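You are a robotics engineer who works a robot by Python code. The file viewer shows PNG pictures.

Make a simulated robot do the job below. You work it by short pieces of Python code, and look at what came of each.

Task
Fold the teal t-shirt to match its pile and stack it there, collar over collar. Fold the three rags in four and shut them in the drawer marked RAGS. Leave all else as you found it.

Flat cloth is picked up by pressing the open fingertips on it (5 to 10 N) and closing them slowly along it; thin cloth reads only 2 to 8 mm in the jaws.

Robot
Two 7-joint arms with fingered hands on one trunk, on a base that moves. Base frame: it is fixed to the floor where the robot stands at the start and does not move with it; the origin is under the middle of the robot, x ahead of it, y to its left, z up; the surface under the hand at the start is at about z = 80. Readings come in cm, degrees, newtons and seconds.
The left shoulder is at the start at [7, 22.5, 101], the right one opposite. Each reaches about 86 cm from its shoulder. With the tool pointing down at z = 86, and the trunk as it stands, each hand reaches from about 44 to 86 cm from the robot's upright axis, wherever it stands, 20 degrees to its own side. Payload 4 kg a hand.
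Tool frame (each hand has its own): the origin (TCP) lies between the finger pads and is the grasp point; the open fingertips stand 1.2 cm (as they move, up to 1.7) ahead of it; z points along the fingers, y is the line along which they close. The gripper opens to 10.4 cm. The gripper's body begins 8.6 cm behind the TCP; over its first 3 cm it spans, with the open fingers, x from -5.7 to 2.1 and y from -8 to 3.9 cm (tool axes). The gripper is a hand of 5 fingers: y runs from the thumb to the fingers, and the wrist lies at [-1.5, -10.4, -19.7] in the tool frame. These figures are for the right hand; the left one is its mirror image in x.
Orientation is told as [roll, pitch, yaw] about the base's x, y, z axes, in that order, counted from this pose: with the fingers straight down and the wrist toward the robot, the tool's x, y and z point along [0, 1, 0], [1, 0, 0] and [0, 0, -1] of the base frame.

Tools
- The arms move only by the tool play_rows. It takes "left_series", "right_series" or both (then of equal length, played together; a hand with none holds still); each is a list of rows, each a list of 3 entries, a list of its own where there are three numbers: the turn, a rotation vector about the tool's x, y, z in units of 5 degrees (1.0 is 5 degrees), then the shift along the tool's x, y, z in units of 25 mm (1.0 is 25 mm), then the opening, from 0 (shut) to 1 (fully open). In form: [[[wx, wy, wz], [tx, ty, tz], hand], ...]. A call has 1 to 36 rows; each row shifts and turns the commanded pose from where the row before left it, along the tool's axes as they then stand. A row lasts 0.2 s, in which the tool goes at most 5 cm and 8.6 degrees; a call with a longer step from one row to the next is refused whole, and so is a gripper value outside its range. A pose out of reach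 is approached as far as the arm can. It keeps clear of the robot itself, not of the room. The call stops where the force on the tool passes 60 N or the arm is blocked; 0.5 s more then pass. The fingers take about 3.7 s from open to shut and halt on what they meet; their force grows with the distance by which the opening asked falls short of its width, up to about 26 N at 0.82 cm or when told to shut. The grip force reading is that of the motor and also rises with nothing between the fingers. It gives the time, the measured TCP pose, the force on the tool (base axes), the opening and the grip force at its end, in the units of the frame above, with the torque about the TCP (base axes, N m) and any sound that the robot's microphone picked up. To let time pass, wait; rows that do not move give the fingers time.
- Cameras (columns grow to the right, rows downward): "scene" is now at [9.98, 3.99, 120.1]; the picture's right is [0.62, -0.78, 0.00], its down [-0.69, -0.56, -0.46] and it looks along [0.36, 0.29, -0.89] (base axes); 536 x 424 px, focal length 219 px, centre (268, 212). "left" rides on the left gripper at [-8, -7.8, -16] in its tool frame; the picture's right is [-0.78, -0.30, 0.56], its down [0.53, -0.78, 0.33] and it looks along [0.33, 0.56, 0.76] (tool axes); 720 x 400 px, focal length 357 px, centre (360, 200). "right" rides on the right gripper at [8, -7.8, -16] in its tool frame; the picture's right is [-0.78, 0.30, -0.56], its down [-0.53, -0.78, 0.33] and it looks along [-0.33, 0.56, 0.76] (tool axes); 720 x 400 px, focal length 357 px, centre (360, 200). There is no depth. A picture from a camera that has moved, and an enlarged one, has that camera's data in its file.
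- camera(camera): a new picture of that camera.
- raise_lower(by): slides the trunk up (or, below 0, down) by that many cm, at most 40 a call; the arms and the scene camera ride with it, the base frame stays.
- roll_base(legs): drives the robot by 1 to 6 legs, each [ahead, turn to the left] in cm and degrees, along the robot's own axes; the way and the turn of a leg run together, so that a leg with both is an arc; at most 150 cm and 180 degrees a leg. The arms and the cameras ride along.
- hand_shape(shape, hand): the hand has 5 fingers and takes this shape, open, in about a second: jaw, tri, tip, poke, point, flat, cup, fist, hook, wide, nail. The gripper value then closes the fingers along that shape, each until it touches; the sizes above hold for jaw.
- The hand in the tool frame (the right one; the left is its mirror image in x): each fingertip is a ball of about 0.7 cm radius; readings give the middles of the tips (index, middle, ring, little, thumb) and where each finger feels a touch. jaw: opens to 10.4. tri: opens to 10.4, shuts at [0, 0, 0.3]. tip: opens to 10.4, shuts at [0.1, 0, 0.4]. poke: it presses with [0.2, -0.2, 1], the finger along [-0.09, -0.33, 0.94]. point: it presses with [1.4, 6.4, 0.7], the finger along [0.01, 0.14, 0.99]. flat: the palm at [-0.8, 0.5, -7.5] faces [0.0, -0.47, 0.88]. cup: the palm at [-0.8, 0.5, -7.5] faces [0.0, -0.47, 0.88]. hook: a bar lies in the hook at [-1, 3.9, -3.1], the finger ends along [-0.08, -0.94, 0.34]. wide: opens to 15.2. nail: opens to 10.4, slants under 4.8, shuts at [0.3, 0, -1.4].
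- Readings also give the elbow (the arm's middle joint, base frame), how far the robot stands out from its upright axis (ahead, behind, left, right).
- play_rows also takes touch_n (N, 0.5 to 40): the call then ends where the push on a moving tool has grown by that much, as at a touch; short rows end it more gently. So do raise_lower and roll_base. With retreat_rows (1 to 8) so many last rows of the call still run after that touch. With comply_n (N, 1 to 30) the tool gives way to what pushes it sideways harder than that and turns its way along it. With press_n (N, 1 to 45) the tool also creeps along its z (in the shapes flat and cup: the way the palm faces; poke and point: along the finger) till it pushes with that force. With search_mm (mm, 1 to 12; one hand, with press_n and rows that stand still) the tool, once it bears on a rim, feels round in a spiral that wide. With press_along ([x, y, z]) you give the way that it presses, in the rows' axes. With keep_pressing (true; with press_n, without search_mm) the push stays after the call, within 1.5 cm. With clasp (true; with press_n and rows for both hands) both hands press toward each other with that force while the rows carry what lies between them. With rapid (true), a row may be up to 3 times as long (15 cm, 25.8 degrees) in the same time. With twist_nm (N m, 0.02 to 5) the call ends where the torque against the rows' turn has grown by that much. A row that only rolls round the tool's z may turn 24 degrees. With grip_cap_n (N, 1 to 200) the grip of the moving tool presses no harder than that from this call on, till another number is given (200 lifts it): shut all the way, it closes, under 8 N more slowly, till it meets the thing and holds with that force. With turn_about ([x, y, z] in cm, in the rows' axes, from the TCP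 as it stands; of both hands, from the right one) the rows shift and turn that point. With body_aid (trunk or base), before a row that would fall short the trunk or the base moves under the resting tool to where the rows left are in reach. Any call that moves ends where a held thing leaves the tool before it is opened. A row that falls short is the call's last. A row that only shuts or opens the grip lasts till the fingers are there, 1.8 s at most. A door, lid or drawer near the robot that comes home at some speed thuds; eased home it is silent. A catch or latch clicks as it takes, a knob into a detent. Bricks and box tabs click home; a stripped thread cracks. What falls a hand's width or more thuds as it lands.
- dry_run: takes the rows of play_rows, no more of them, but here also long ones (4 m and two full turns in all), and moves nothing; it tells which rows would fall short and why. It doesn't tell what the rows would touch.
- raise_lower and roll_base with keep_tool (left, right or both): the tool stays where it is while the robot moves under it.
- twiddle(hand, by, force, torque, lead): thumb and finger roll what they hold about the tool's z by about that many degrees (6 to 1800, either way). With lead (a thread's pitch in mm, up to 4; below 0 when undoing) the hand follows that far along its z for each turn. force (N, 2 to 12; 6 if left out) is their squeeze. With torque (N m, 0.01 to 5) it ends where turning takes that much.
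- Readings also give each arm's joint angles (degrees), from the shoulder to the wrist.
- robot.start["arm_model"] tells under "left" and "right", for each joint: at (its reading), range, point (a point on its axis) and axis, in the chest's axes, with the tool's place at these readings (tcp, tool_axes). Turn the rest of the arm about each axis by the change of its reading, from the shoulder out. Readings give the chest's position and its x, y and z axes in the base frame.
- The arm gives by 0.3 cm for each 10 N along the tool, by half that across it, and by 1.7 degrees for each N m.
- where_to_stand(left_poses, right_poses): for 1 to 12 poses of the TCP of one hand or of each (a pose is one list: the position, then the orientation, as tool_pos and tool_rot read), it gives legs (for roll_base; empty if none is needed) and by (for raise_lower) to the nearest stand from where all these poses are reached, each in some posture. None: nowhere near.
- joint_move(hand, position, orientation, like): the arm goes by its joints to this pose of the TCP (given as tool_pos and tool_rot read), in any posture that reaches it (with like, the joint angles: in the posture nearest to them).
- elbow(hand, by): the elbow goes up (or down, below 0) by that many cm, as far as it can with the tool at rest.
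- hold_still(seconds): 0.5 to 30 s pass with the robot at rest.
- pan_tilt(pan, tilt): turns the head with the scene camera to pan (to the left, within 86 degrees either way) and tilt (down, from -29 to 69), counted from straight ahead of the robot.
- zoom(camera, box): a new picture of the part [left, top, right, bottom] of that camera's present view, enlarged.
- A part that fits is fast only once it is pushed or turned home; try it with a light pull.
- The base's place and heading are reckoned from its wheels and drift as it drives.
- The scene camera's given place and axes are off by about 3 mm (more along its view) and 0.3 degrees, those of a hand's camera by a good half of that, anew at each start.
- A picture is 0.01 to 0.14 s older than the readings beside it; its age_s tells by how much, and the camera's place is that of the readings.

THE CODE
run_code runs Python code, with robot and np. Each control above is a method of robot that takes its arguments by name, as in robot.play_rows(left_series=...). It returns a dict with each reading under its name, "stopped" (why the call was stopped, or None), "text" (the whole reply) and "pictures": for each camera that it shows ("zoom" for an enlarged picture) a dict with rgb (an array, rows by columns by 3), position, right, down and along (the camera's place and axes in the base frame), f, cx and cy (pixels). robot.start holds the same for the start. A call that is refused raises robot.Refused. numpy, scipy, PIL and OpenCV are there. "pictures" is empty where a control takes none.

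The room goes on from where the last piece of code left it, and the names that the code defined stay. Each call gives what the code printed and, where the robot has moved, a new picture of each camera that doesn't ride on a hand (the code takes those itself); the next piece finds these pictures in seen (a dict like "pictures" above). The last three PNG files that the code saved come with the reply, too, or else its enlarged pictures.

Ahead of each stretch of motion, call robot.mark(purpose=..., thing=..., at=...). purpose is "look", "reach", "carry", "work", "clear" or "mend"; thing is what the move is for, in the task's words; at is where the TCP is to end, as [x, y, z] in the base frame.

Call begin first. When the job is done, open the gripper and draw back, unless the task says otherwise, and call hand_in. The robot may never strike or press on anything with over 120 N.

Request:
begin()

```text
The code runs in /workdir/runs/start0.
t: 0.0
left_tool_pos: [41.5, 46.57, 95.82]
left_tool_rot: [-0.1, 0.0, 0.1]
left_force: [0.0, 0.0, 0.0]
left_moment: [0.0, 0.0, 0.0]
left_gripper_width: 10.36
left_finger_force: 0.0
left_shape: jaw
left_fingertips: [[-0.6, 5.84, 0.35], [1.06, 5.96, 0.4], [2.66, 5.99, 0.01], [4.3, 5.7, -1.86], [0.0, -5.81, 0.11]]
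left_joint angles: [-5.3, 79.1, 43.3, 114.6, 82.9, -93.7, 17.0]
left_elbow: [8.0, 55.2, 96.0]
right_tool_pos: [43.78, 5.47, 99.95]
right_tool_rot: [0.0, 0.0, 0.0]
right_force: [0.0, 0.0, 0.0]
right_moment: [0.0, 0.0, 0.0]
right_gripper_width: 10.37
right_finger_force: 0.0
right_shape: jaw
right_fingertips: [[0.58, 5.75, 0.3], [-1.1, 5.81, 0.4], [-2.79, 5.9, 0.07], [-4.29, 5.64, -1.92], [-0.05, -5.94, 0.25]]
right_joint angles: [113.2, 10.2, -77.8, 106.0, -100.7, 102.8, -86.9]
right_elbow: [37.0, -26.4, 114.3]
trunk travel left (down, up): [-50.5, 43.5]
robot x, y, heading: [-0.12, -0.21, -0.0]
stands out: [51.0, 27.0, 62.0, 32.0]
chest position: [0.01, 0.02, 100.96]
chest axes: [[1.0, 0.0, -0.0001], [0.0, 1.0, -0.0002], [0.0001, 0.0002, 1.0]]
head pan, tilt: [38.6, 62.7]
at 0 s; pictures: scene
```

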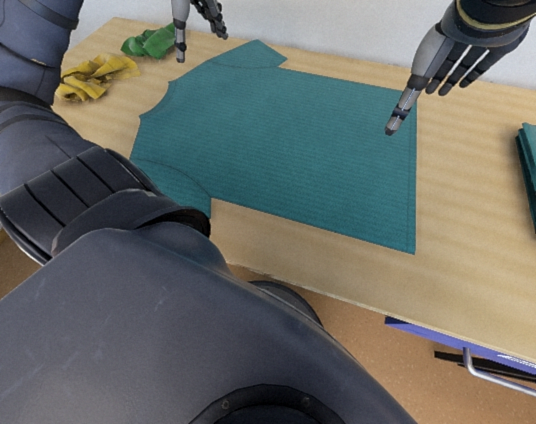

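```python
import json
from PIL import Image
def show(d):
    for k,v in d.items():
        if k=='pictures':
            for c,p in v.items(): print(c,{kk:(vv if kk!='rgb' else vv.shape) for kk,vv in p.items()})
        elif k!='text': print(k,v)
show(robot.start)
print([m for m in dir(robot) if not m.startswith('_')])
for c in ['left','right']:
    r=robot.camera(camera=c)
    p=r['pictures'][c]
    print(r['text'])
    Image.fromarray(p['rgb']).save(c+'.png')
```

```text
stopped None
t 0.0
left_tool_pos [41.5, 46.57, 95.82]
left_tool_rot [-0.1, 0.0, 0.1]
left_force [0.0, 0.0, 0.0]
left_moment [0.0, 0.0, 0.0]
left_gripper_width 10.36
left_finger_force 0.0
left_shape jaw
left_fingertips [[-0.6, 5.84, 0.35], [1.06, 5.96, 0.4], [2.66, 5.99, 0.01], [4.3, 5.7, -1.86], [0.0, -5.81, 0.11]]
left_joint angles [-5.3, 79.1, 43.3, 114.6, 82.9, -93.7, 17.0]
left_elbow [8.0, 55.2, 96.0]
right_tool_pos [43.78, 5.47, 99.95]
right_tool_rot [0.0, 0.0, 0.0]
right_force [0.0, 0.0, 0.0]
right_moment [0.0, 0.0, 0.0]
right_gripper_width 10.37
right_finger_force 0.0
right_shape jaw
right_fingertips [[0.58, 5.75, 0.3], [-1.1, 5.81, 0.4], [-2.79, 5.9, 0.07], [-4.29, 5.64, -1.92], [-0.05, -5.94, 0.25]]
right_joint angles [113.2, 10.2, -77.8, 106.0, -100.7, 102.8, -86.9]
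right_elbow [37.0, -26.4, 114.3]
trunk travel left (down, up) [-50.5, 43.5]
robot x, y, heading [-0.12, -0.21, -0.0]
stands out [51.0, 27.0, 62.0, 32.0]
chest position [0.01, 0.02, 100.96]
chest axes [[1.0, 0.0, -0.0001], [0.0, 1.0, -0.0002], [0.0001, 0.0002, 1.0]]
head pan, tilt [38.6, 62.7]
scene {'position': array([  9.98,   3.99, 120.1 ]), 'right': array([ 6.242e-01, -7.813e-01,  1.000e-04]), 'down': array([-0.6946, -0.555 , -0.4577]), 'along': array([ 0.3577,  0.2856, -0.8891]), 'f': 219.0, 'cx': 268.0, 'cy': 212.0, 'age_s': 0.087, 'rgb': (424, 536, 3)}
right {'position': array([ 35.98,  13.35, 115.89]), 'right': array([ 0.2955, -0.7764,  0.5566]), 'down': array([-0.7776, -0.534 , -0.3321]), 'along': array([ 0.5551, -0.3346, -0.7615]), 'f': 357.0, 'cx': 360.0, 'cy': 200.0, 'age_s': 0.088, 'rgb': (400, 720, 3)}
left {'position': array([ 33.76,  38.65, 111.89]), 'right': array([-0.2952, -0.7776, -0.5552]), 'down': array([-0.7772,  0.5334, -0.334 ]), 'along': array([ 0.5558,  0.3329, -0.7618]), 'f': 357.0, 'cx': 360.0, 'cy': 200.0, 'age_s': 0.1, 'rgb': (400, 720, 3)}
arm_model {'left': {'at': [-5.3, 79.09, 43.33, 114.56, 82.88, -93.74, 17.04], 'range': [[-66.0, 170.0], [-23.0, 147.0], [-147.0, 147.0], [2.0, 144.0], [-164.0, 164.0], [-115.0, 115.0], [-172.0, 172.0]], 'point': [[6.99, 15.48, 0.01], [6.99, 22.48, 0.01], [6.81, 32.2, -1.85], [7.98, 55.14, -4.99], [15.77, 54.16, 1.39], [31.01, 48.04, 14.62], [34.32, 48.04, 10.23]], 'axis': [[0.0, -1.0, -0.0002], [0.9957, 0.0, -0.0923], [0.0175, -0.982, 0.1883], [0.6173, -0.1375, -0.7746], [-0.7226, 0.2902, -0.6274], [-0.2322, -0.9568, -0.1751], [-0.6025, 0.0002, 0.7981]], 'slides': [False, False, False, False, False, False, False], 'tcp': [41.47, 46.53, -5.1], 'tool_axes': [[-0.0017, 1.0, -0.0016], [1.0, 0.0018, 0.0009], [0.0009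, -0.0015, -1.0]]}, 'right': {'at': [113.19, 10.21, -77.79, 105.99, -100.66, 102.84, -86.85], 'range': [[-66.0, 170.0], [-23.0, 147.0], [-147.0, 147.0], [2.0, 144.0], [-164.0, 164.0], [-115.0, 115.0], [-172.0, 172.0]], 'point': [[6.99, -15.52, 0.0], [6.99, -22.52, 0.0], [15.94, -24.28, 3.84], [36.99, -26.45, 13.32], [37.02, -16.6, 15.66], [33.31, 3.92, 18.74], [36.62, 3.92, 14.34]], 'axis': [[0.0, -1.0, -0.0002], [0.394, 0.0002, -0.9191], [0.9046, -0.1773, 0.3877], [-0.4195, -0.2084, 0.8835], [-0.1762, 0.9735, 0.1459], [-0.7975, -0.0543, -0.6009], [0.6018, 0.0003, -0.7986]], 'slides': [False, False, False, False, False, False, False], 'tcp': [43.75, 5.43, -0.99], 'tool_axes': [[0.0003, 1.0, 0.0006], [1.0, -0.0003, 0.0], [0.0, 0.0006, -1.0]]}}
['Refused', 'start']
taken
taken
at 0 s; pictures: left.png, right.png
```

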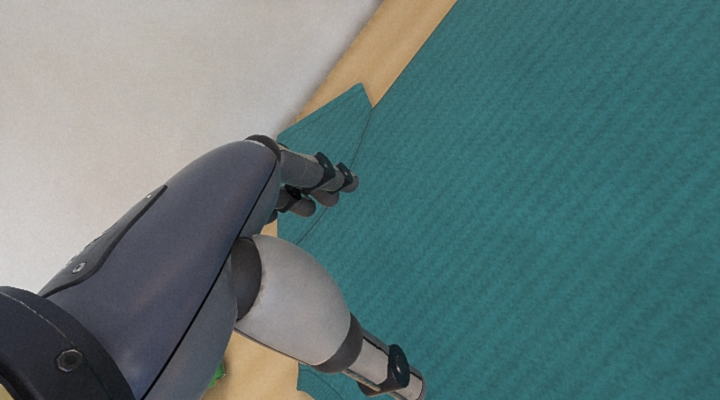

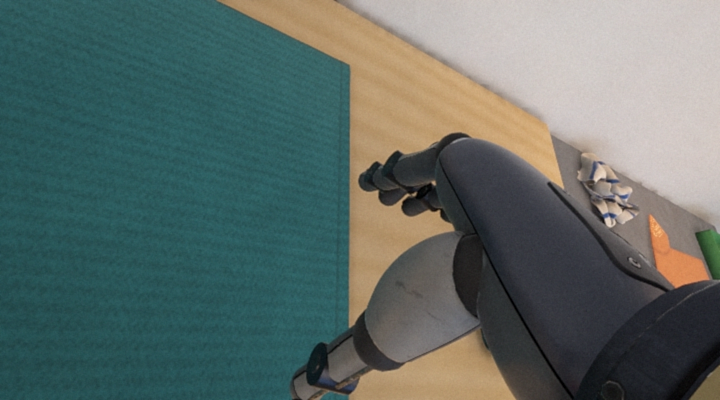

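```python
import pickle, cv2
P={}
def snap(name,cam='scene',scale=2):
    r=robot.camera(camera=cam); p=r['pictures'][cam]; P[name]=p
    im=Image.fromarray(p['rgb']); im=im.resize((int(im.width*scale),int(im.height*scale)),Image.LANCZOS); im.save(name+'.png')
    return p
def zm(name,box,cam='scene'):
    r=robot.zoom(camera=cam,box=box); p=r['pictures']['zoom']; P[name]=p
    Image.fromarray(p['rgb']).save(name+'.png'); return p
def ray(p,u,v):
    return np.array(p['along'])+np.array(p['right'])*(u-p['cx'])/p['f']+np.array(p['down'])*(v-p['cy'])/p['f']
def bp(p,u,v,z=80.):
    d=ray(p,u,v); o=np.array(p['position']); return o+d*(z-o[2])/d[2]
def proj(p,X):
    d=np.array(X)-np.array(p['position']); a=d@np.array(p['along'])
    return np.array([p['cx']+p['f']*(d@np.array(p['right']))/a, p['cy']+p['f']*(d@np.array(p['down']))/a])
P['s0']=robot.start['pictures']['scene']; P['l0']=robot.start['pictures']['left']; P['r0']=robot.start['pictures']['right']
robot.mark(purpose='look',thing='table, pile and drawers',at=[43.8,5.5,100])
r=robot.pan_tilt(pan=-35,tilt=50)
snap('s1')
print(r['text'])
```

```text
t: 1.9
left_tool_pos: [41.5, 46.57, 95.82]
left_tool_rot: [-0.1, 0.0, 0.1]
left_force: [0.0, 0.0, 0.0]
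left_moment: [0.0, 0.01, 0.0]
left_gripper_width: 10.36
left_finger_force: 0.1
left_shape: jaw
left_fingertips: [[-0.6, 5.84, 0.35], [1.06, 5.96, 0.4], [2.66, 5.99, 0.01], [4.3, 5.7, -1.86], [0.0, -5.81, 0.11]]
left_joint angles: [-5.3, 79.1, 43.3, 114.6, 82.9, -93.7, 17.0]
left_elbow: [8.0, 55.2, 96.0]
right_tool_pos: [43.78, 5.47, 99.95]
right_tool_rot: [0.0, 0.0, 0.0]
right_force: [0.0, 0.0, 0.0]
right_moment: [0.0, 0.01, 0.01]
right_gripper_width: 10.37
right_finger_force: 0.0
right_shape: jaw
right_fingertips: [[0.58, 5.75, 0.3], [-1.1, 5.81, 0.4], [-2.79, 5.9, 0.07], [-4.29, 5.64, -1.92], [-0.05, -5.94, 0.25]]
right_joint angles: [113.2, 10.2, -77.8, 106.0, -100.7, 102.8, -86.9]
right_elbow: [37.0, -26.4, 114.3]
trunk travel left (down, up): [-50.5, 43.5]
robot x, y, heading: [-0.12, -0.21, -0.0]
stands out: [51.0, 27.0, 62.0, 32.0]
chest position: [0.01, 0.02, 100.96]
chest axes: [[1.0, 0.0, -0.0001], [0.0, 1.0, -0.0002], [0.0001, 0.0002, 1.0]]
head pan, tilt: [-34.9, 50.1]
at 2 s; pictures: scene, s1.png
```

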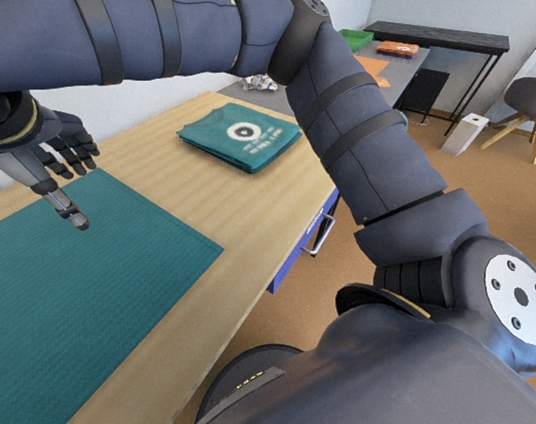

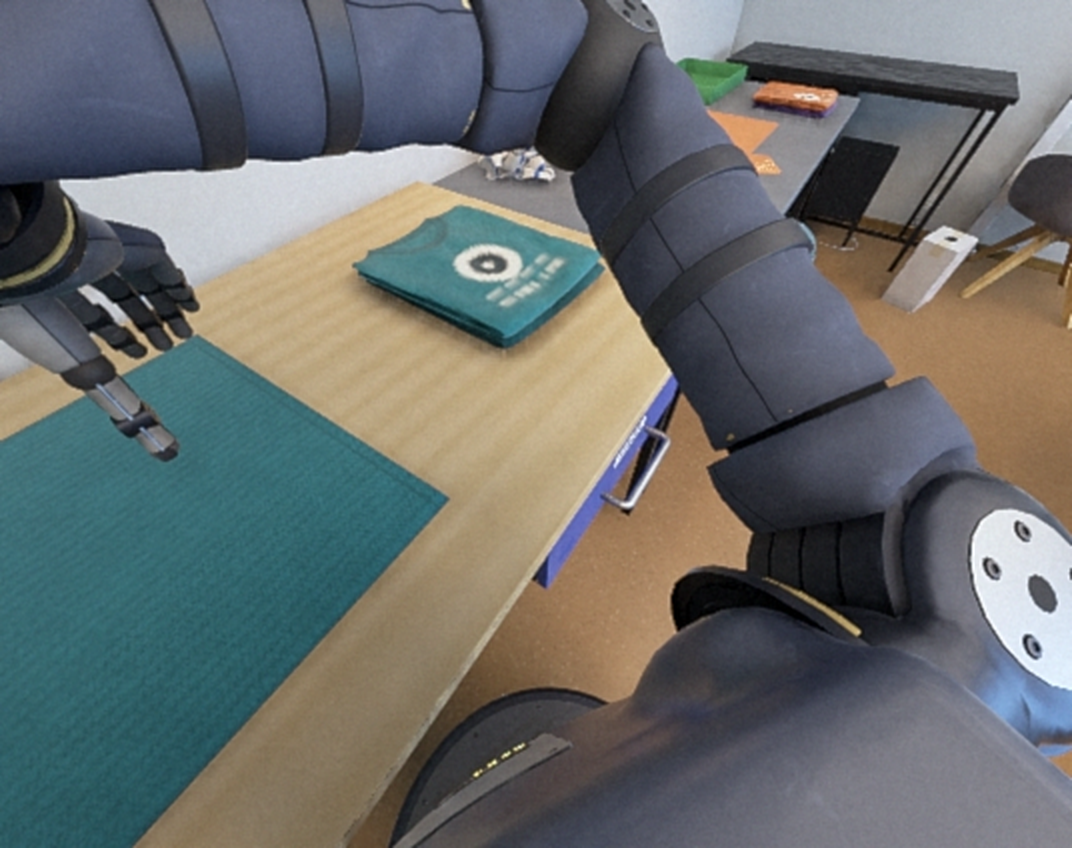

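```python
zm('z_pile',[165,85,315,195])
zm('z_dr',[255,180,365,300])
zm('z_far',[220,10,440,130])
```

```text
at 2 s; pictures: z_pile.png, z_dr.png, z_far.png
```

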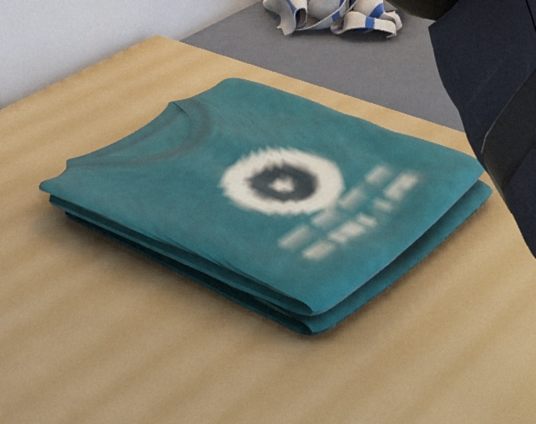

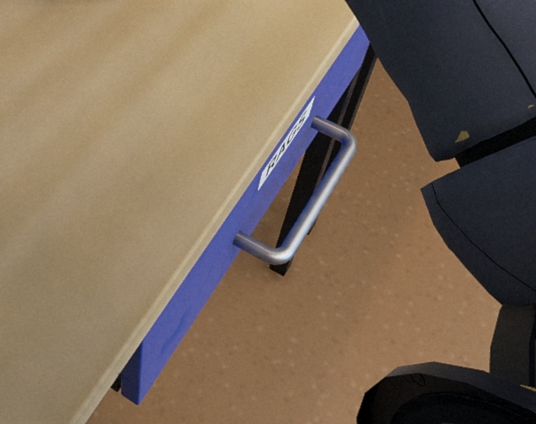

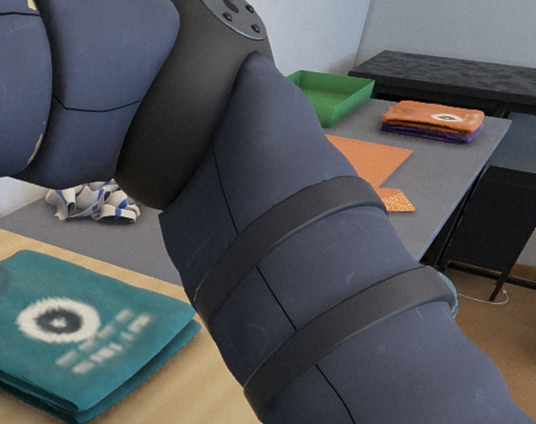

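```python
robot.mark(purpose='look',thing='rags',at=[41.5,46.6,95.8])
r=robot.pan_tilt(pan=65,tilt=42)
snap('s2')
```

```text
at 4 s; pictures: scene, s2.png
```

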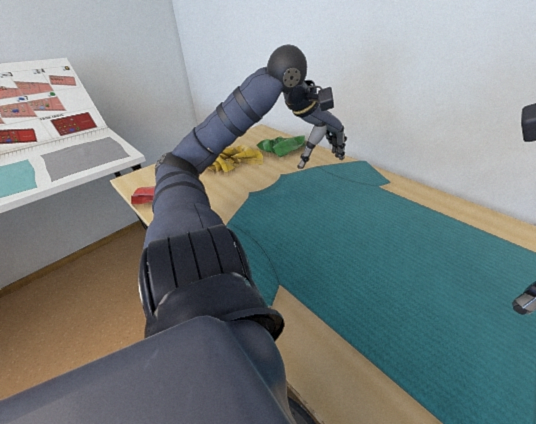

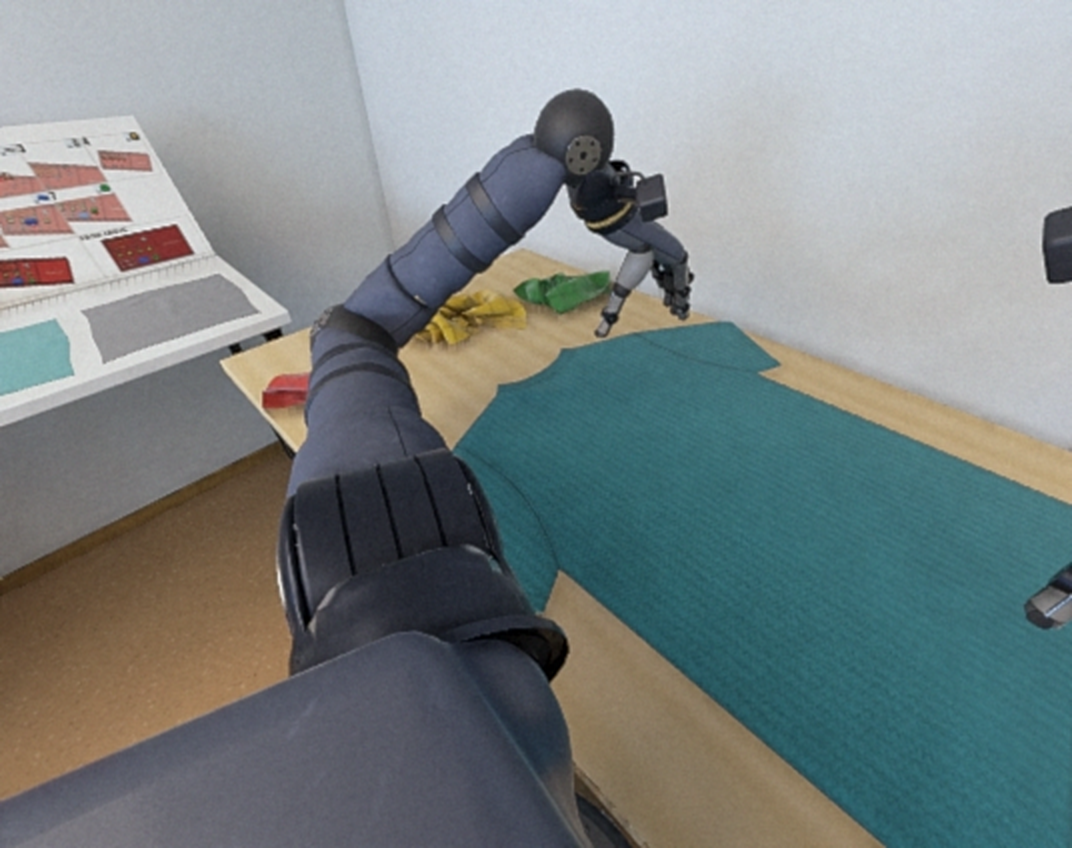

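```python
zm('z_rags',[195,115,315,195])
zm('z_red',[105,155,185,225])
def ortho(p,x0,x1,y0,y1,z=80.,s=8):
    # image: up = +x, left = +y
    H=int((x1-x0)*s); W=int((y1-y0)*s)
    X=x1-(np.arange(H)+.5)/s; Y=y1-(np.arange(W)+.5)/s
    XX,YY=np.meshgrid(X,Y,indexing='ij')
    D=np.stack([XX,YY,np.full_like(XX,z)],-1)-np.array(p['position'])
    a=D@np.array(p['along']); a2=np.where(a>1e-3,a,np.nan)
    u=p['cx']+p['f']*(D@np.array(p['right']))/a2; v=p['cy']+p['f']*(D@np.array(p['down']))/a2
    u=np.nan_to_num(u,nan=-10); v=np.nan_to_num(v,nan=-10)
    return cv2.remap(p['rgb'],(u-.5).astype('f4'),(v-.5).astype('f4'),cv2.INTER_CUBIC,borderMode=cv2.BORDER_CONSTANT)
def grid(im,x0,x1,y0,y1,s,step=10):
    im=im.copy()
    for x in range(int(np.ceil(x0/step)*step),int(x1)+1,step):
        r=int((x1-x)*s); ov=im.copy(); cv2.line(ov,(0,r),(im.shape[1],r),(255,255,255),1); im=cv2.addWeighted(ov,.35,im,.65,0); cv2.putText(im,str(x),(2,r-2),0,.42,(255,0,0),1,cv2.LINE_AA)
    for y in range(int(np.ceil(y0/step)*step),int(y1)+1,step):
        c=int((y1-y)*s); ov=im.copy(); cv2.line(ov,(c,0),(c,im.shape[0]),(255,255,255),1); im=cv2.addWeighted(ov,.35,im,.65,0); cv2.putText(im,str(y),(c+2,12),0,.42,(255,0,0),1,cv2.LINE_AA)
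    return im
def omap(name,p,x0,x1,y0,y1,z=80.,s=8,step=10):
    im=grid(ortho(p,x0,x1,y0,y1,z,s),x0,x1,y0,y1,s,step); Image.fromarray(im).save(name+'.png'); return im
ims=[grid(ortho(P[k],0,90,-80,130,80,5),0,90,-80,130,5) for k in ['s0','s1','s2']]
Image.fromarray(np.vstack(ims)).save('map.png')
```

```text
at 4 s; pictures: z_rags.png, z_red.png, map.png
```

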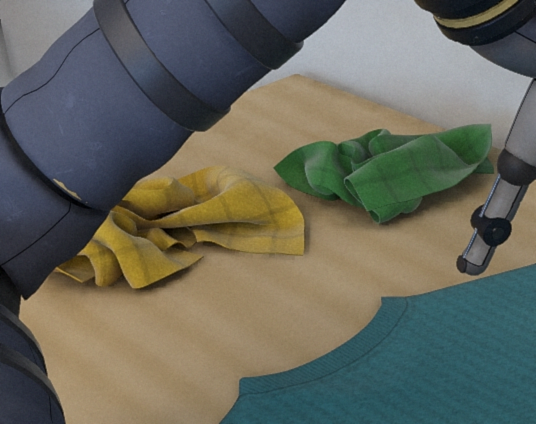

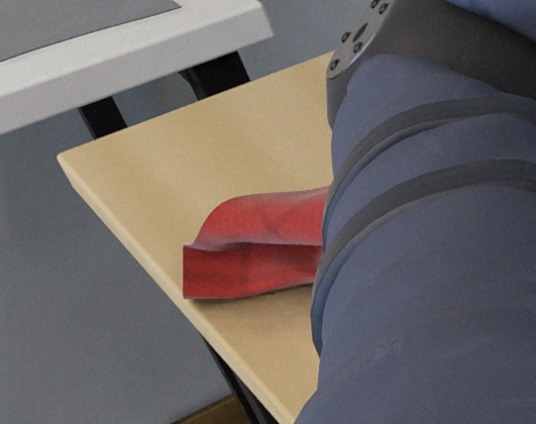

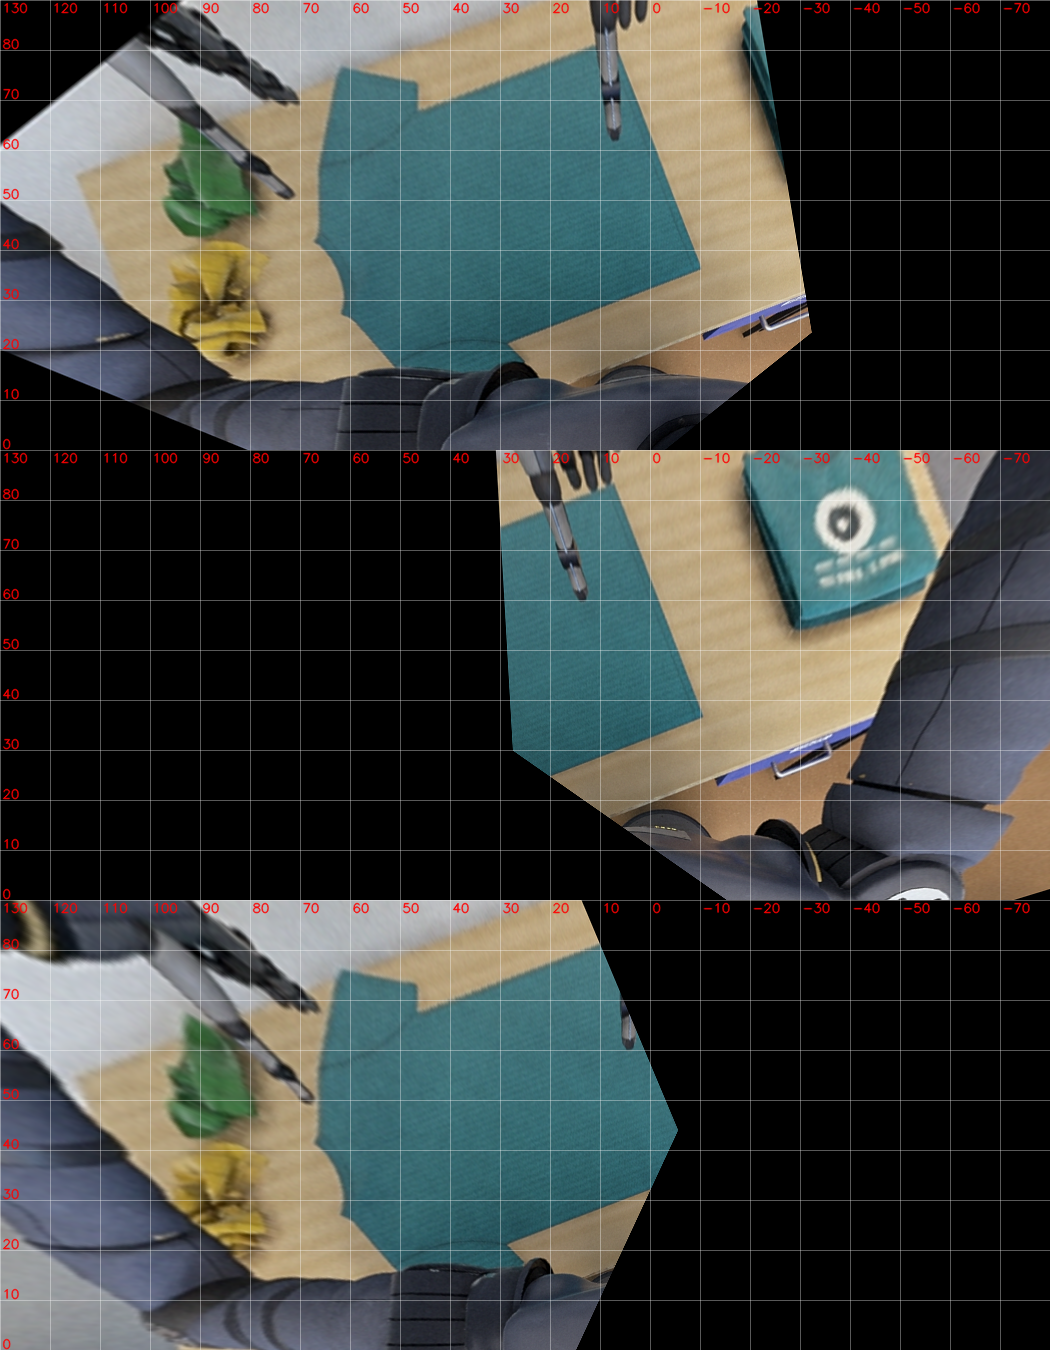

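```python
import time
def tri(obs):
    A=np.zeros((3,3)); b=np.zeros(3)
    for p,u,v in obs:
        d=ray(p,u,v); d/=np.linalg.norm(d); M=np.eye(3)-np.outer(d,d); A+=M; b+=M@np.array(p['position'])
    X=np.linalg.solve(A,b); return X,[np.round(proj(p,X)-[u,v],1) for p,u,v in obs]
def hires(cam='scene',n=3):
    """whole view at n times the resolution, from zoom tiles"""
    p=robot.camera(camera=cam)['pictures'][cam]; H,W=p['rgb'].shape[:2]
    out=np.zeros((H*n,W*n,3),np.uint8)
    for i in range(n):
        for j in range(n):
            q=robot.zoom(camera=cam,box=[W*j/n,H*i/n,W*(j+1)/n,H*(i+1)/n])['pictures']['zoom']
            if i==0 and j==0: info={k:v for k,v in q.items() if k!='rgb'}; info['shape']=q['rgb'].shape
            # map by rays
            vv,uu=np.mgrid[H*i:H*(i+1),W*j:W*(j+1)]
            D=np.array(p['along'])+np.array(p['right'])*(((uu+.5)/n-p['cx'])/p['f'])[...,None]+np.array(p['down'])*(((vv+.5)/n-p['cy'])/p['f'])[...,None]
            a=D@np.array(q['along']); u=q['cx']+q['f']*(D@np.array(q['right']))/a; v=q['cy']+q['f']*(D@np.array(q['down']))/a
            out[H*i:H*(i+1),W*j:W*(j+1)]=cv2.remap(q['rgb'],(u-.5).astype('f4'),(v-.5).astype('f4'),cv2.INTER_LINEAR,borderMode=cv2.BORDER_REPLICATE)
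    r=dict(p); r.update(rgb=out,f=p['f']*n,cx=p['cx']*n,cy=p['cy']*n); r['info']=info
    return r
t0=time.time(); P['h2']=hires(); print(time.time()-t0,P['h2']['info'])
Image.fromarray(P['h2']['rgb']).save('h2.png')
print(tri([(P['r0'],350,65),(P['s0'],417,90.5),(P['s1'],98,168)]))
print(tri([(P['l0'],362,83),(P['s0'],288,59),(P['s2'],390,182)]))
print(tri([(P['l0'],373,107),(P['s0'],279,67),(P['s2'],379.5,186.5)]))
```

```text
2.4431381225585938 {'position': array([  8.54,   7.61, 122.79]), 'right': array([ 0.9068, -0.4216,  0.    ]), 'down': array([-0.2824, -0.6072, -0.7427]), 'along': array([ 0.3131,  0.6734, -0.6697]), 'f': 656.8, 'cx': 803.9, 'cy': 635.9, 'age_s': 0.114, 'shape': (424, 536, 3)}
(array([81.06014844,  7.42847912, 81.18382706]), [array([ 0.7, -1.1]), array([0.6, 1.4]), array([-1.4,  0.2])])
(array([72.29755144, 46.02448408, 80.62439738]), [array([-0.1,  0.4]), array([-0.9, -0.2]), array([1.1, 0.4])])
(array([68.10935432, 46.31178602, 79.89897686]), [array([-0.1,  0.5]), array([-0.7, -0.1]), array([0.9, 0.3])])
at 4 s; pictures: h2.png
```

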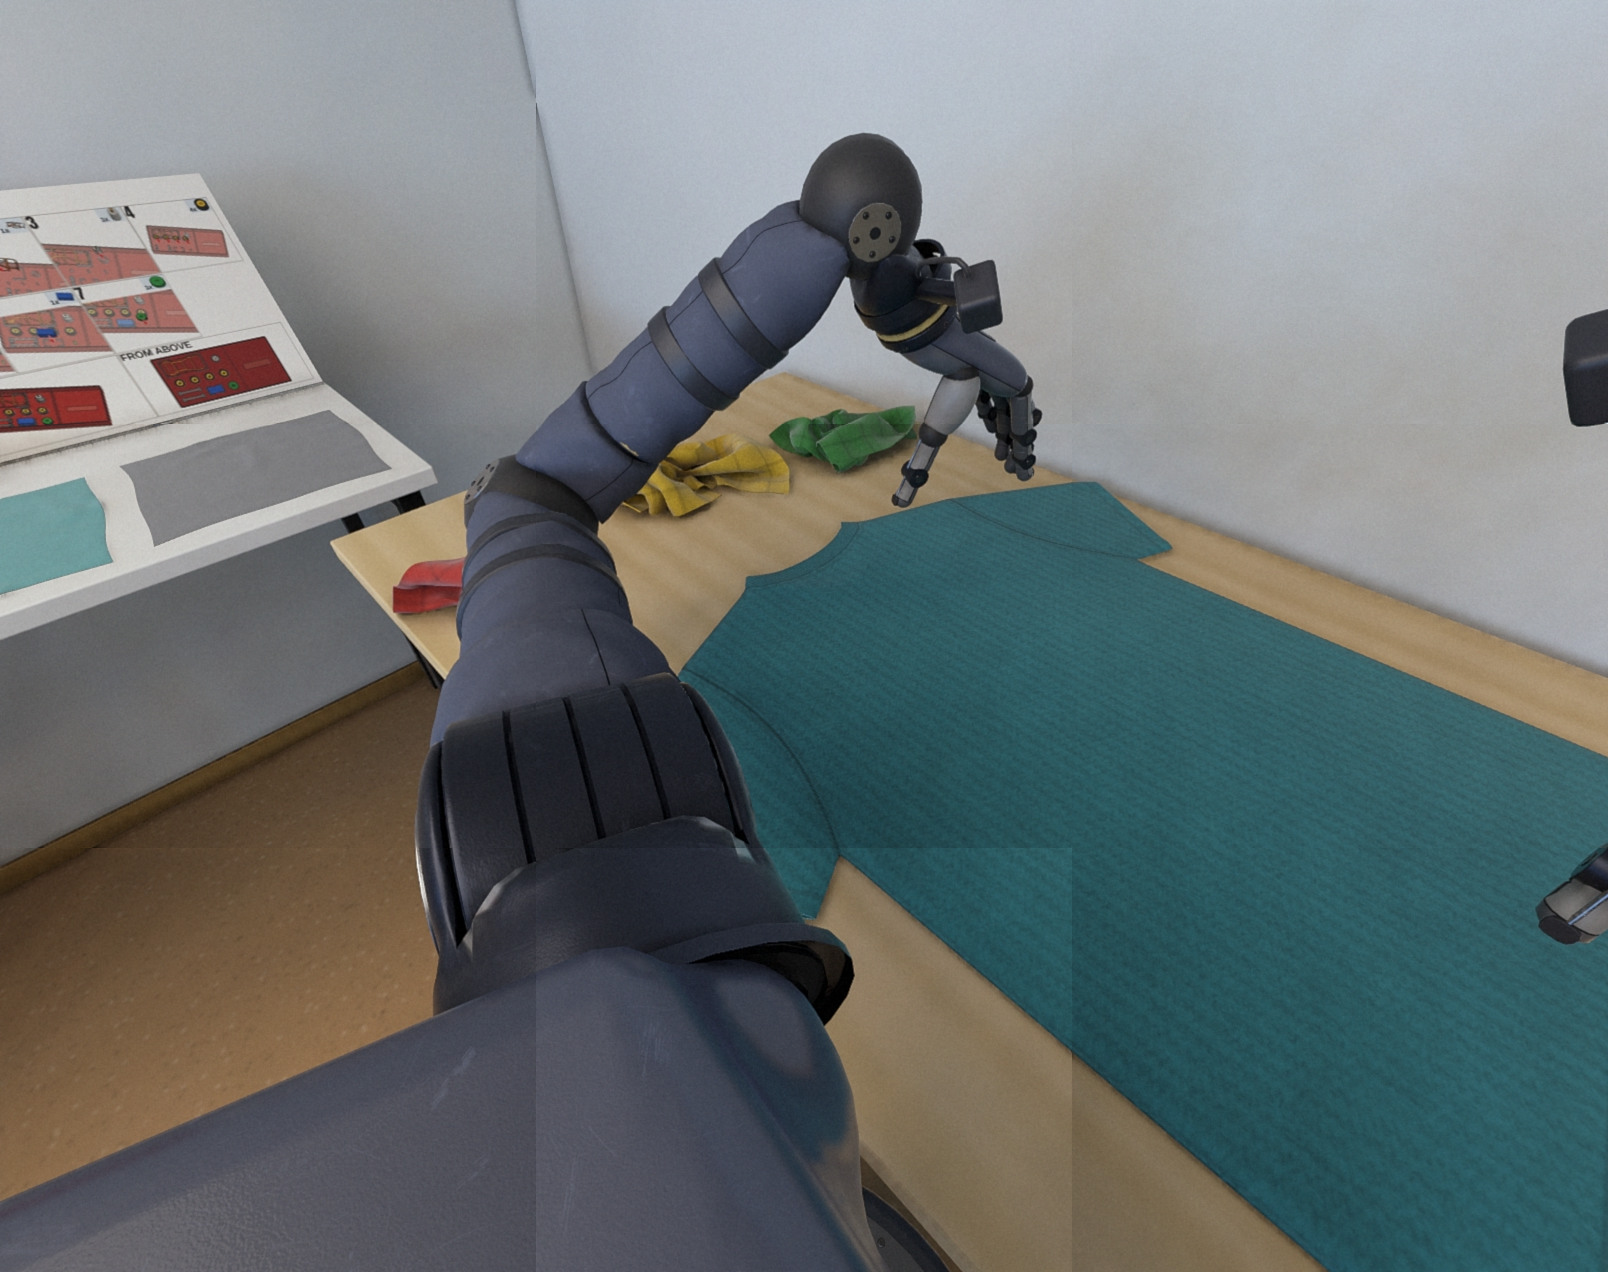

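```python
np.set_printoptions(precision=2,suppress=True,linewidth=160)
h=P['h2']
fe=[bp(h,332,542),bp(h,447,672),bp(P['s1'],170,420),bp(P['z_dr'],72,424),bp(P['z_dr'],352,14)]
be=[bp(h,785,375),bp(h,1608,666),bp(h,1300,552),bp(P['z_pile'],158,36)]
print(np.array(fe)); print(np.array(be))
for E in (fe,be):
    E=np.array(E); k=np.polyfit(E[:,1],E[:,0],1); print(np.degrees(np.arctan(-k[0])),k)
TH=np.radians(21.0)
def T(X):  # base -> table (u,v,z)
    X=np.array(X,float); c,s=np.cos(TH),np.sin(TH); o=X.copy(); o[...,0]=c*X[...,0]+s*X[...,1]; o[...,1]=-s*X[...,0]+c*X[...,1]; return o
def B(X):  # table -> base
    X=np.array(X,float); c,s=np.cos(TH),np.sin(TH); o=X.copy(); o[...,0]=c*X[...,0]-s*X[...,1]; o[...,1]=s*X[...,0]+c*X[...,1]; return o
print(T(fe)); print(T(be))
pts={'far sleeve top':(1098,482),'far sleeve low':(1172,548),'far pit':(1138,560),'far shoulder':(953,498),'collar far':(842,522),'collar near':(746,577),'near shoulder':(681,671),'near pit':(841,855),'near edge':(1325,1270),'far edge':(1608,757)}
for k,(u,v) in pts.items(): print(k,T(bp(h,u,v,80.2)))
print('hem near',T(bp(P['s0'],415.5,254,80.2)),T(bp(P['s1'],224,249,80.2)))
print('hem far',T(bp(P['s0'],417,90.5,80.2)),T(bp(P['s1'],98,168,80.2)),T(bp(P['r0'],350,65,80.2)))
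z=P['z_pile']
for zz in (83,84,85,86):
    print(zz,[T(bp(z,u,v,zz))[:2] for u,v in [(39,185),(313,315),(484,166),(228,78),(68,160),(170,102)]])
print('bottom',[T(bp(z,u,v,80.5))[:2] for u,v in [(66,213),(312,335),(492,192)]])
print(tri([(z,39,185),(P['s0'],524,123)]))
```

```text
[[-14.09  88.35  80.  ]
 [ -3.21  59.97  80.  ]
 [ 16.94   8.21  80.  ]
 [ 23.89 -10.11  80.  ]
 [ 37.81 -45.18  80.  ]]
[[ 54.12 113.46  80.  ]
 [ 94.28  15.5   80.  ]
 [ 85.51  39.83  80.  ]
 [115.53 -43.95  80.  ]]
21.222686119063574 [-0.39 20.13]
21.34180579265313 [-0.39 99.55]
[[ 18.51  87.53  80.  ]
 [ 18.49  57.13  80.  ]
 [ 18.76   1.59  80.  ]
 [ 18.68 -18.    80.  ]
 [ 19.11 -55.73  80.  ]]
[[ 91.18  86.53  80.  ]
 [ 93.57 -19.32  80.  ]
 [ 94.1    6.54  80.  ]
 [ 92.1  -82.43  80.  ]]
far sleeve top [93.   30.17 80.2 ]
far sleeve low [84.47 17.22 80.2 ]
far pit [79.49 19.   80.2 ]
far shoulder [76.4  41.46 80.2 ]
collar far [62.47 47.81 80.2 ]
collar near [47.11 47.96 80.2 ]
near shoulder [33.39 41.65 80.2 ]
near pit [29.85 18.94 80.2 ]
near edge [ 29.77 -11.4   80.2 ]
far edge [ 79.15 -19.65  80.2 ]
hem near [ 30.26 -22.53  80.2 ] [ 30.49 -22.93  80.2 ]
hem far [ 80.63 -22.51  80.2 ] [ 79.8  -22.75  80.2 ] [ 79.2  -22.61  80.2 ]
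83 [array([ 71.64, -46.34]), array([ 39.38, -45.46]), array([ 39.14, -72.45]), array([ 71.73, -73.15]), array([ 72.87, -50.96]), array([ 73.08, -65.32])]
84 [array([ 70.02, -45.35]), array([ 38.59, -44.49]), array([ 38.37, -70.78]), array([ 70.11, -71.47]), array([ 71.21, -49.86]), array([ 71.42, -63.85])]
85 [array([ 68.4 , -44.37]), array([ 37.8 , -43.53]), array([ 37.59, -69.12]), array([ 68.48, -69.78]), array([ 69.56, -48.75]), array([ 69.76, -62.37])]
86 [array([ 66.78, -43.38]), array([ 37.02, -42.56]), array([ 36.81, -67.46]), array([ 66.86, -68.1 ]), array([ 67.91, -47.64]), array([ 68.11, -60.89])]
bottom [array([ 69.68, -46.88]), array([ 39.91, -45.82]), array([ 38.09, -72.72])]
(array([ 84.87, -17.91,  81.96]), [array([1.8, 2.6]), array([ 0.9, -1.1])])
at 4 s; pictures: none, as the robot has not moved
```

```python
from scipy.spatial.transform import Rotation as Rot, Slerp
TH=np.radians(21.2)
R0=np.array([[0,1,0],[1,0,0],[0,0,-1.]]).T
def rpy2R(r): return Rot.from_euler('xyz',r,degrees=True).as_matrix()@R0
def R2rpy(R): return Rot.from_matrix(R@R0.T).as_euler('xyz',degrees=True)
def Rz(a): return Rot.from_euler('z',a,degrees=True).as_matrix()
def TR(yaw=0,pitch=0,roll=0):
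    """orientation in table frame; pitch>0: fingers lean to tool +y (forward), roll about tool y"""
    return Rz(np.degrees(TH)+yaw)@Rot.from_euler('y',-pitch,degrees=True).as_matrix()@Rot.from_euler('x',roll,degrees=True).as_matrix()@R0
ST={}
def upd(r):
    for k,v in r.items():
        if k not in('pictures','text'): ST[k]=v
    return r
upd(robot.start); upd(r)
G={'left':1.0,'right':1.0}
def cur(h): return np.array(ST[h+'_tool_pos'],float),rpy2R(ST[h+'_tool_rot'])
def brief(r=None):
    if r is not None: upd(r)
    print('t',ST['t'],'stopped',ST['stopped'],'base',ST['robot x, y, heading'],'chest z',ST['chest position'][2])
    for h in('left','right'):
        p,R=cur(h); e=Rot.from_matrix(Rz(-np.degrees(TH))@R@R0.T).as_euler('xyz',degrees=True)
        print(' ',h,'T',T(p),'rot',e.round(1),'F',ST[h+'_force'],'w',ST[h+'_gripper_width'],'ff',ST[h+'_finger_force'],'elb',T(ST[h+'_elbow']).round(0),'q',np.round(ST[h+'_joint angles']).astype(int).tolist())
    if r is not None:
        known=tuple(k+':' for k in robot.start.keys())
        for l in r['text'].split('\n'):
            if not l.startswith(known): print('  >',l)
def to_rows(p,R,poses):
    rows=[]
    for q,S,g in poses:
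        w=np.degrees(Rot.from_matrix(R.T@S).as_rotvec())/5; t=R.T@(q-p)/2.5
        rows.append([w.round(4).tolist(),t.round(4).tolist(),float(np.clip(g,0,1))]); p,R=q,S
    return rows
from scipy.interpolate import PchipInterpolator, CubicSpline
def sample(h,wps,n,ease=True,times=None,start=None):
    """wps: list of (table pos, R or None, grip or None); smooth path through them in n rows"""
    p,R=cur(h) if start is None else start[:2]
    ps=[p];Rs=[R];gs=[G[h] if start is None else start[2]]
    for w in wps:
        ps.append(B(w[0])); Rs.append(Rs[-1] if len(w)<2 or w[1] is None else w[1]); gs.append(gs[-1] if len(w)<3 or w[2] is None else w[2])
    ps=np.array(ps)
    if times is None:
        d=[max(np.linalg.norm(ps[i+1]-ps[i])/5,np.degrees(Rot.from_matrix(Rs[i].T@Rs[i+1]).magnitude())/8.6,1e-3) for i in range(len(ps)-1)]
        s=np.r_[0,np.cumsum(d)]
    else: s=np.r_[0,times]
    s=s/s[-1]
    x=np.arange(1,n+1)/n
    if ease:
        a=.2; x=np.where(x<a,x*x/(2*a),np.where(x>1-a,1-a-(1-x)**2/(2*a),x-a/2))/(1-a)
    x=np.clip(x,0,1)
    pp=B(PchipInterpolator(s,T(ps))(x)); RR=Slerp(s,Rot.from_matrix(np.array(Rs)))(x).as_matrix(); gg=np.interp(x,s,gs)
    return list(zip(pp,RR,gg))
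def series(L=None,Rr=None):
    kw={}
    if L is not None: kw['left_series']=to_rows(*cur('left'),L)
    if Rr is not None: kw['right_series']=to_rows(*cur('right'),Rr)
    return kw
def maxstep(kw): return {k:(round(max(np.linalg.norm(r[1]) for r in v)*2.5,2),round(max(np.linalg.norm(r[0]) for r in v)*5,2)) for k,v in kw.items()}
def dry(L=None,Rr=None):
    kw=series(L,Rr); r=robot.dry_run(**kw); print(maxstep(kw),r['text']); return r
def play(L=None,Rr=None,quiet=False,**opt):
    kw=series(L,Rr); r=robot.play_rows(**kw,**opt)
    if L is not None: G['left']=L[-1][2]
    if Rr is not None: G['right']=Rr[-1][2]
    upd(r)
    if not quiet: brief(r)
    return r
def pose(t,R): return B(t).round(2).tolist()+R2rpy(R).round(1).tolist()
def mark(purpose,thing,t): robot.mark(purpose=purpose,thing=thing,at=B(t).round(1).tolist())
brief()
L=sample('left',[([85.5,29,84],TR(0),.5),([85.5,29,81.5],)],14)
Rr=sample('right',[([77,-19.5,84],TR(0),.5),([77,-19.5,81.5],)],14)
r=dry(L,Rr); print({k:v for k,v in r.items() if k!='text'})
r=robot.where_to_stand(left_poses=[pose([85.5,29,81.3],TR(0)),pose([51,29,83],TR(0))],right_poses=[pose([77,-19.5,81.3],TR(0)),pose([59,-19.5,83],TR(0))]); print(r['text'])
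r=robot.where_to_stand(left_poses=[pose([89,29,81.3],TR(0))],right_poses=[pose([79,-19.5,81.3],TR(0))]); print(r['text'])
```

```text
t 4.0 stopped None base [-0.12, -0.21, -0.0] chest z 100.96
  left T [55.53 28.41 95.83] rot [ -0.1   0.  -21.1] F [0.1, 0.0, 0.0] w 10.36 ff 0.1 elb [27. 49. 96.] q [-5, 79, 43, 115, 83, -94, 17]
  right T [ 42.8  -10.73  99.95] rot [  0.    0.  -21.2] F [0.0, 0.0, 0.0] w 10.37 ff 0.1 elb [ 25. -38. 114.] q [113, 10, -78, 106, -101, 103, -87]
{'left_series': (np.float64(4.57), np.float64(2.03)), 'right_series': (np.float64(5.36), np.float64(2.02))} right hand would fall short: row 8, 9, 10, 11, 12, 13, 14 (row 8: the arm is stretched; short by 0.4 cm and 0.0 degrees; no clear posture reaches the last pose from here; it does with the base 10.0 cm ahead and 0.0 to the left; with body_aid the robot looks for a place from which the rows are in reach)
left fingertips at the last pose, as now bent (base frame): [[74.8, 59.5, 81.2], [74.3, 61.1, 81.1], [73.8, 62.7, 81.5], [73.0, 64.0, 83.4], [63.7, 55.8, 81.3]]
right fingertips at the last pose, as now bent (base frame): [[84.0, 12.3, 81.2], [84.7, 10.8, 81.1], [85.3, 9.2, 81.5], [85.7, 7.7, 83.4], [73.3, 7.5, 81.3]]
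{'stopped': None, 'right hand would fall short': 'row 8, 9, 10, 11, 12, 13, 14 (row 8: the arm is stretched; short by 0.4 cm and 0.0 degrees; no clear posture reaches the last pose from here; it does with the base 10.0 cm ahead and 0.0 to the left; with body_aid the robot looks for a place from which the rows are in reach)', 'left fingertips at the last pose, as now bent (base frame)': [[74.8, 59.5, 81.2], [74.3, 61.1, 81.1], [73.8, 62.7, 81.5], [73.0, 64.0, 83.4], [63.7, 55.8, 81.3]], 'right fingertips at the last pose, as now bent (base frame)': [[84.0, 12.3, 81.2], [84.7, 10.8, 81.1], [85.3, 9.2, 81.5], [85.7, 7.7, 83.4], [73.3, 7.5, 81.3]], 'pictures': {}}
legs: [[0.0, -18.4], [23.72, 0.0], [0.0, 18.4]]
by: 0.0
legs: [[0.0, 45.0], [21.21, 0.0], [0.0, -30.0]]
by: 0.0
at 4 s; pictures: scene
```

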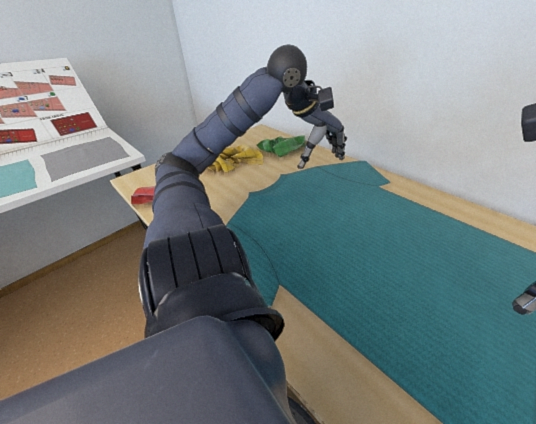

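```python
AM=robot.start['arm_model']
def fk(h,q):
    m=AM[h]; R=np.eye(3); t=np.zeros(3); pts=[]; axs=[]
    for i in range(7):
        a=np.array(m['axis'][i]); p=np.array(m['point'][i])
        pts.append(R@p+t); axs.append(R@a)
        Ri=Rot.from_rotvec(a/np.linalg.norm(a)*np.radians(q[i]-m['at'][i])).as_matrix()
        t=R@(p-Ri@p)+t; R=R@Ri
    return R@np.array(m['tcp'])+t, R@np.array(m['tool_axes']).T, np.array(pts), np.array(axs)
def virt(poses,stand):
    """poses as they would be from the present stand, were the robot at stand (x,y,heading, dz)"""
    x,y,hd=ST['robot x, y, heading']; M=Rz(hd-stand[2]); dz=stand[3] if len(stand)>3 else 0
    return [(M@(p-np.array([stand[0],stand[1],dz]))+np.array([x,y,0]),M@R,g) for p,R,g in poses]
def tstand(u,v,hd,dz=0):
    b=B([u,v,0]); return (b[0],b[1],hd+np.degrees(TH),dz)
def vdry(stand,L=None,Rr=None):
    kw=series(None if L is None else virt(L,stand),None if Rr is None else virt(Rr,stand)); r=robot.dry_run(**kw)
    return '\n'.join(l for l in r['text'].split('\n') if 'fingertips' not in l)
def wp(lst): return [(B(t),R,.5) for t,R in lst]
for st in [(0,0,-12),(2,0,-12),(2,0,-8),(3,0,-8),(3,0,-4),(4,0,0)]:
    s=tstand(*st)
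    for h,vv,us in(('left',29,np.arange(76,92,.5)),('right',-19.5,np.arange(68,84,.5))):
        ps=wp([([us[0]-15,vv,90],TR(0))]+[([u,vv,81.3],TR(0)) for u in us])
        txt=vdry(s,L=ps) if h=='left' else vdry(s,Rr=ps)
        import re
        m=re.search(r'row (\d+)',txt)
        print(st,h,'first short at u=',us[int(m.group(1))-2] if m else None,txt[txt.find('('):][:70])
```

```text
(0, 0, -12) left first short at u= 86.0 (row 22: the arm is stretched; short by 0.5 cm and 0.0 degrees; no cle
(0, 0, -12) right first short at u= 77.5 (row 21: joint 7 at its end (1 is at the shoulder); short by 0.6 cm an
(2, 0, -12) left first short at u= 88.0 (row 26: the arm is stretched; short by 0.5 cm and 0.0 degrees; no cle
(2, 0, -12) right first short at u= 79.5 (row 25: joint 7 at its end (1 is at the shoulder); short by 0.6 cm an
(2, 0, -8) left first short at u= 86.5 (row 23: the arm is stretched; short by 0.3 cm and 0.0 degrees; no cle
(2, 0, -8) right first short at u= 81.0 (row 28: joint 7 at its end (1 is at the shoulder); short by 0.5 cm an
(3, 0, -8) left first short at u= 87.5 (row 25: the arm is stretched; short by 0.3 cm and 0.0 degrees; no cle
(3, 0, -8) right first short at u= 82.0 (row 30: joint 7 at its end (1 is at the shoulder); short by 0.5 cm an
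(3, 0, -4) left first short at u= 86.5 (row 23: the arm is stretched; short by 0.8 cm and 0.0 degrees; no cle
(3, 0, -4) right first short at u= 83.5 (row 33: joint 7 at its end (1 is at the shoulder); short by 0.4 cm an
(4, 0, 0) left first short at u= 86.0 (row 22: the arm is stretched; short by 0.8 cm and 0.0 degrees; no cle
(4, 0, 0) right first short at u= None h
at 4 s; pictures: scene
```

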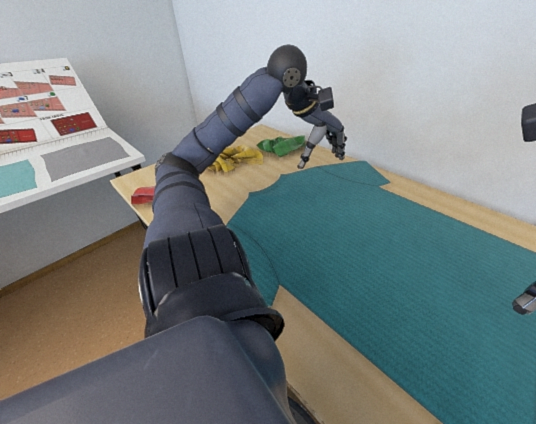

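```python
mark('reach','teal t-shirt, far side',[85.5,29.5,82])
r=robot.roll_base(legs=[[2.3,9.2]]); brief(r)
r=robot.pan_tilt(pan=14,tilt=45); upd(r)
def tortho(p,u0,u1,v0,v1,z=80.,s=8):
    H=int((u1-u0)*s); W=int((v1-v0)*s)
    U=u1-(np.arange(H)+.5)/s; V=v1-(np.arange(W)+.5)/s
    UU,VV=np.meshgrid(U,V,indexing='ij')
    D=B(np.stack([UU,VV,np.full_like(UU,z)],-1))-np.array(p['position'])
    a=D@np.array(p['along']); a2=np.where(a>1e-3,a,np.nan)
    u=p['cx']+p['f']*(D@np.array(p['right']))/a2; v=p['cy']+p['f']*(D@np.array(p['down']))/a2
    u=np.nan_to_num(u,nan=-10); v=np.nan_to_num(v,nan=-10)
    return cv2.remap(p['rgb'],(u-.5).astype('f4'),(v-.5).astype('f4'),cv2.INTER_CUBIC,borderMode=cv2.BORDER_CONSTANT)
def tmap(name,p,u0,u1,v0,v1,z=80.,s=8,step=10):
    im=grid(tortho(p,u0,u1,v0,v1,z,s),u0,u1,v0,v1,s,step); Image.fromarray(im).save(name+'.png'); return im
def save(name,p,scale=1):
    im=Image.fromarray(p['rgb']); 
    if scale!=1: im=im.resize((int(im.width*scale),int(im.height*scale)),Image.LANCZOS)
    im.save(name+'.png')
P['h3']=hires(); tmap('m',P['h3'],10,100,-80,70,80.2,8);
```

```text
t 5.3 stopped None base [2.49, 0.25, 9.6] chest z 100.96
  left T [52.29 36.49 95.81] rot [ -0.1   0.  -11.7] F [0.7, 0.2, -2.0] w 10.36 ff 0.0 elb [21. 52. 96.] q [-5, 79, 43, 115, 83, -94, 17]
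  right T [46.18 -4.24 99.95] rot [  0.    0.  -11.8] F [-0.2, 1.0, -0.3] w 10.37 ff 0.0 elb [ 33. -34. 114.] q [113, 10, -78, 106, -101, 103, -87]
at 7 s; pictures: scene, m.png
```

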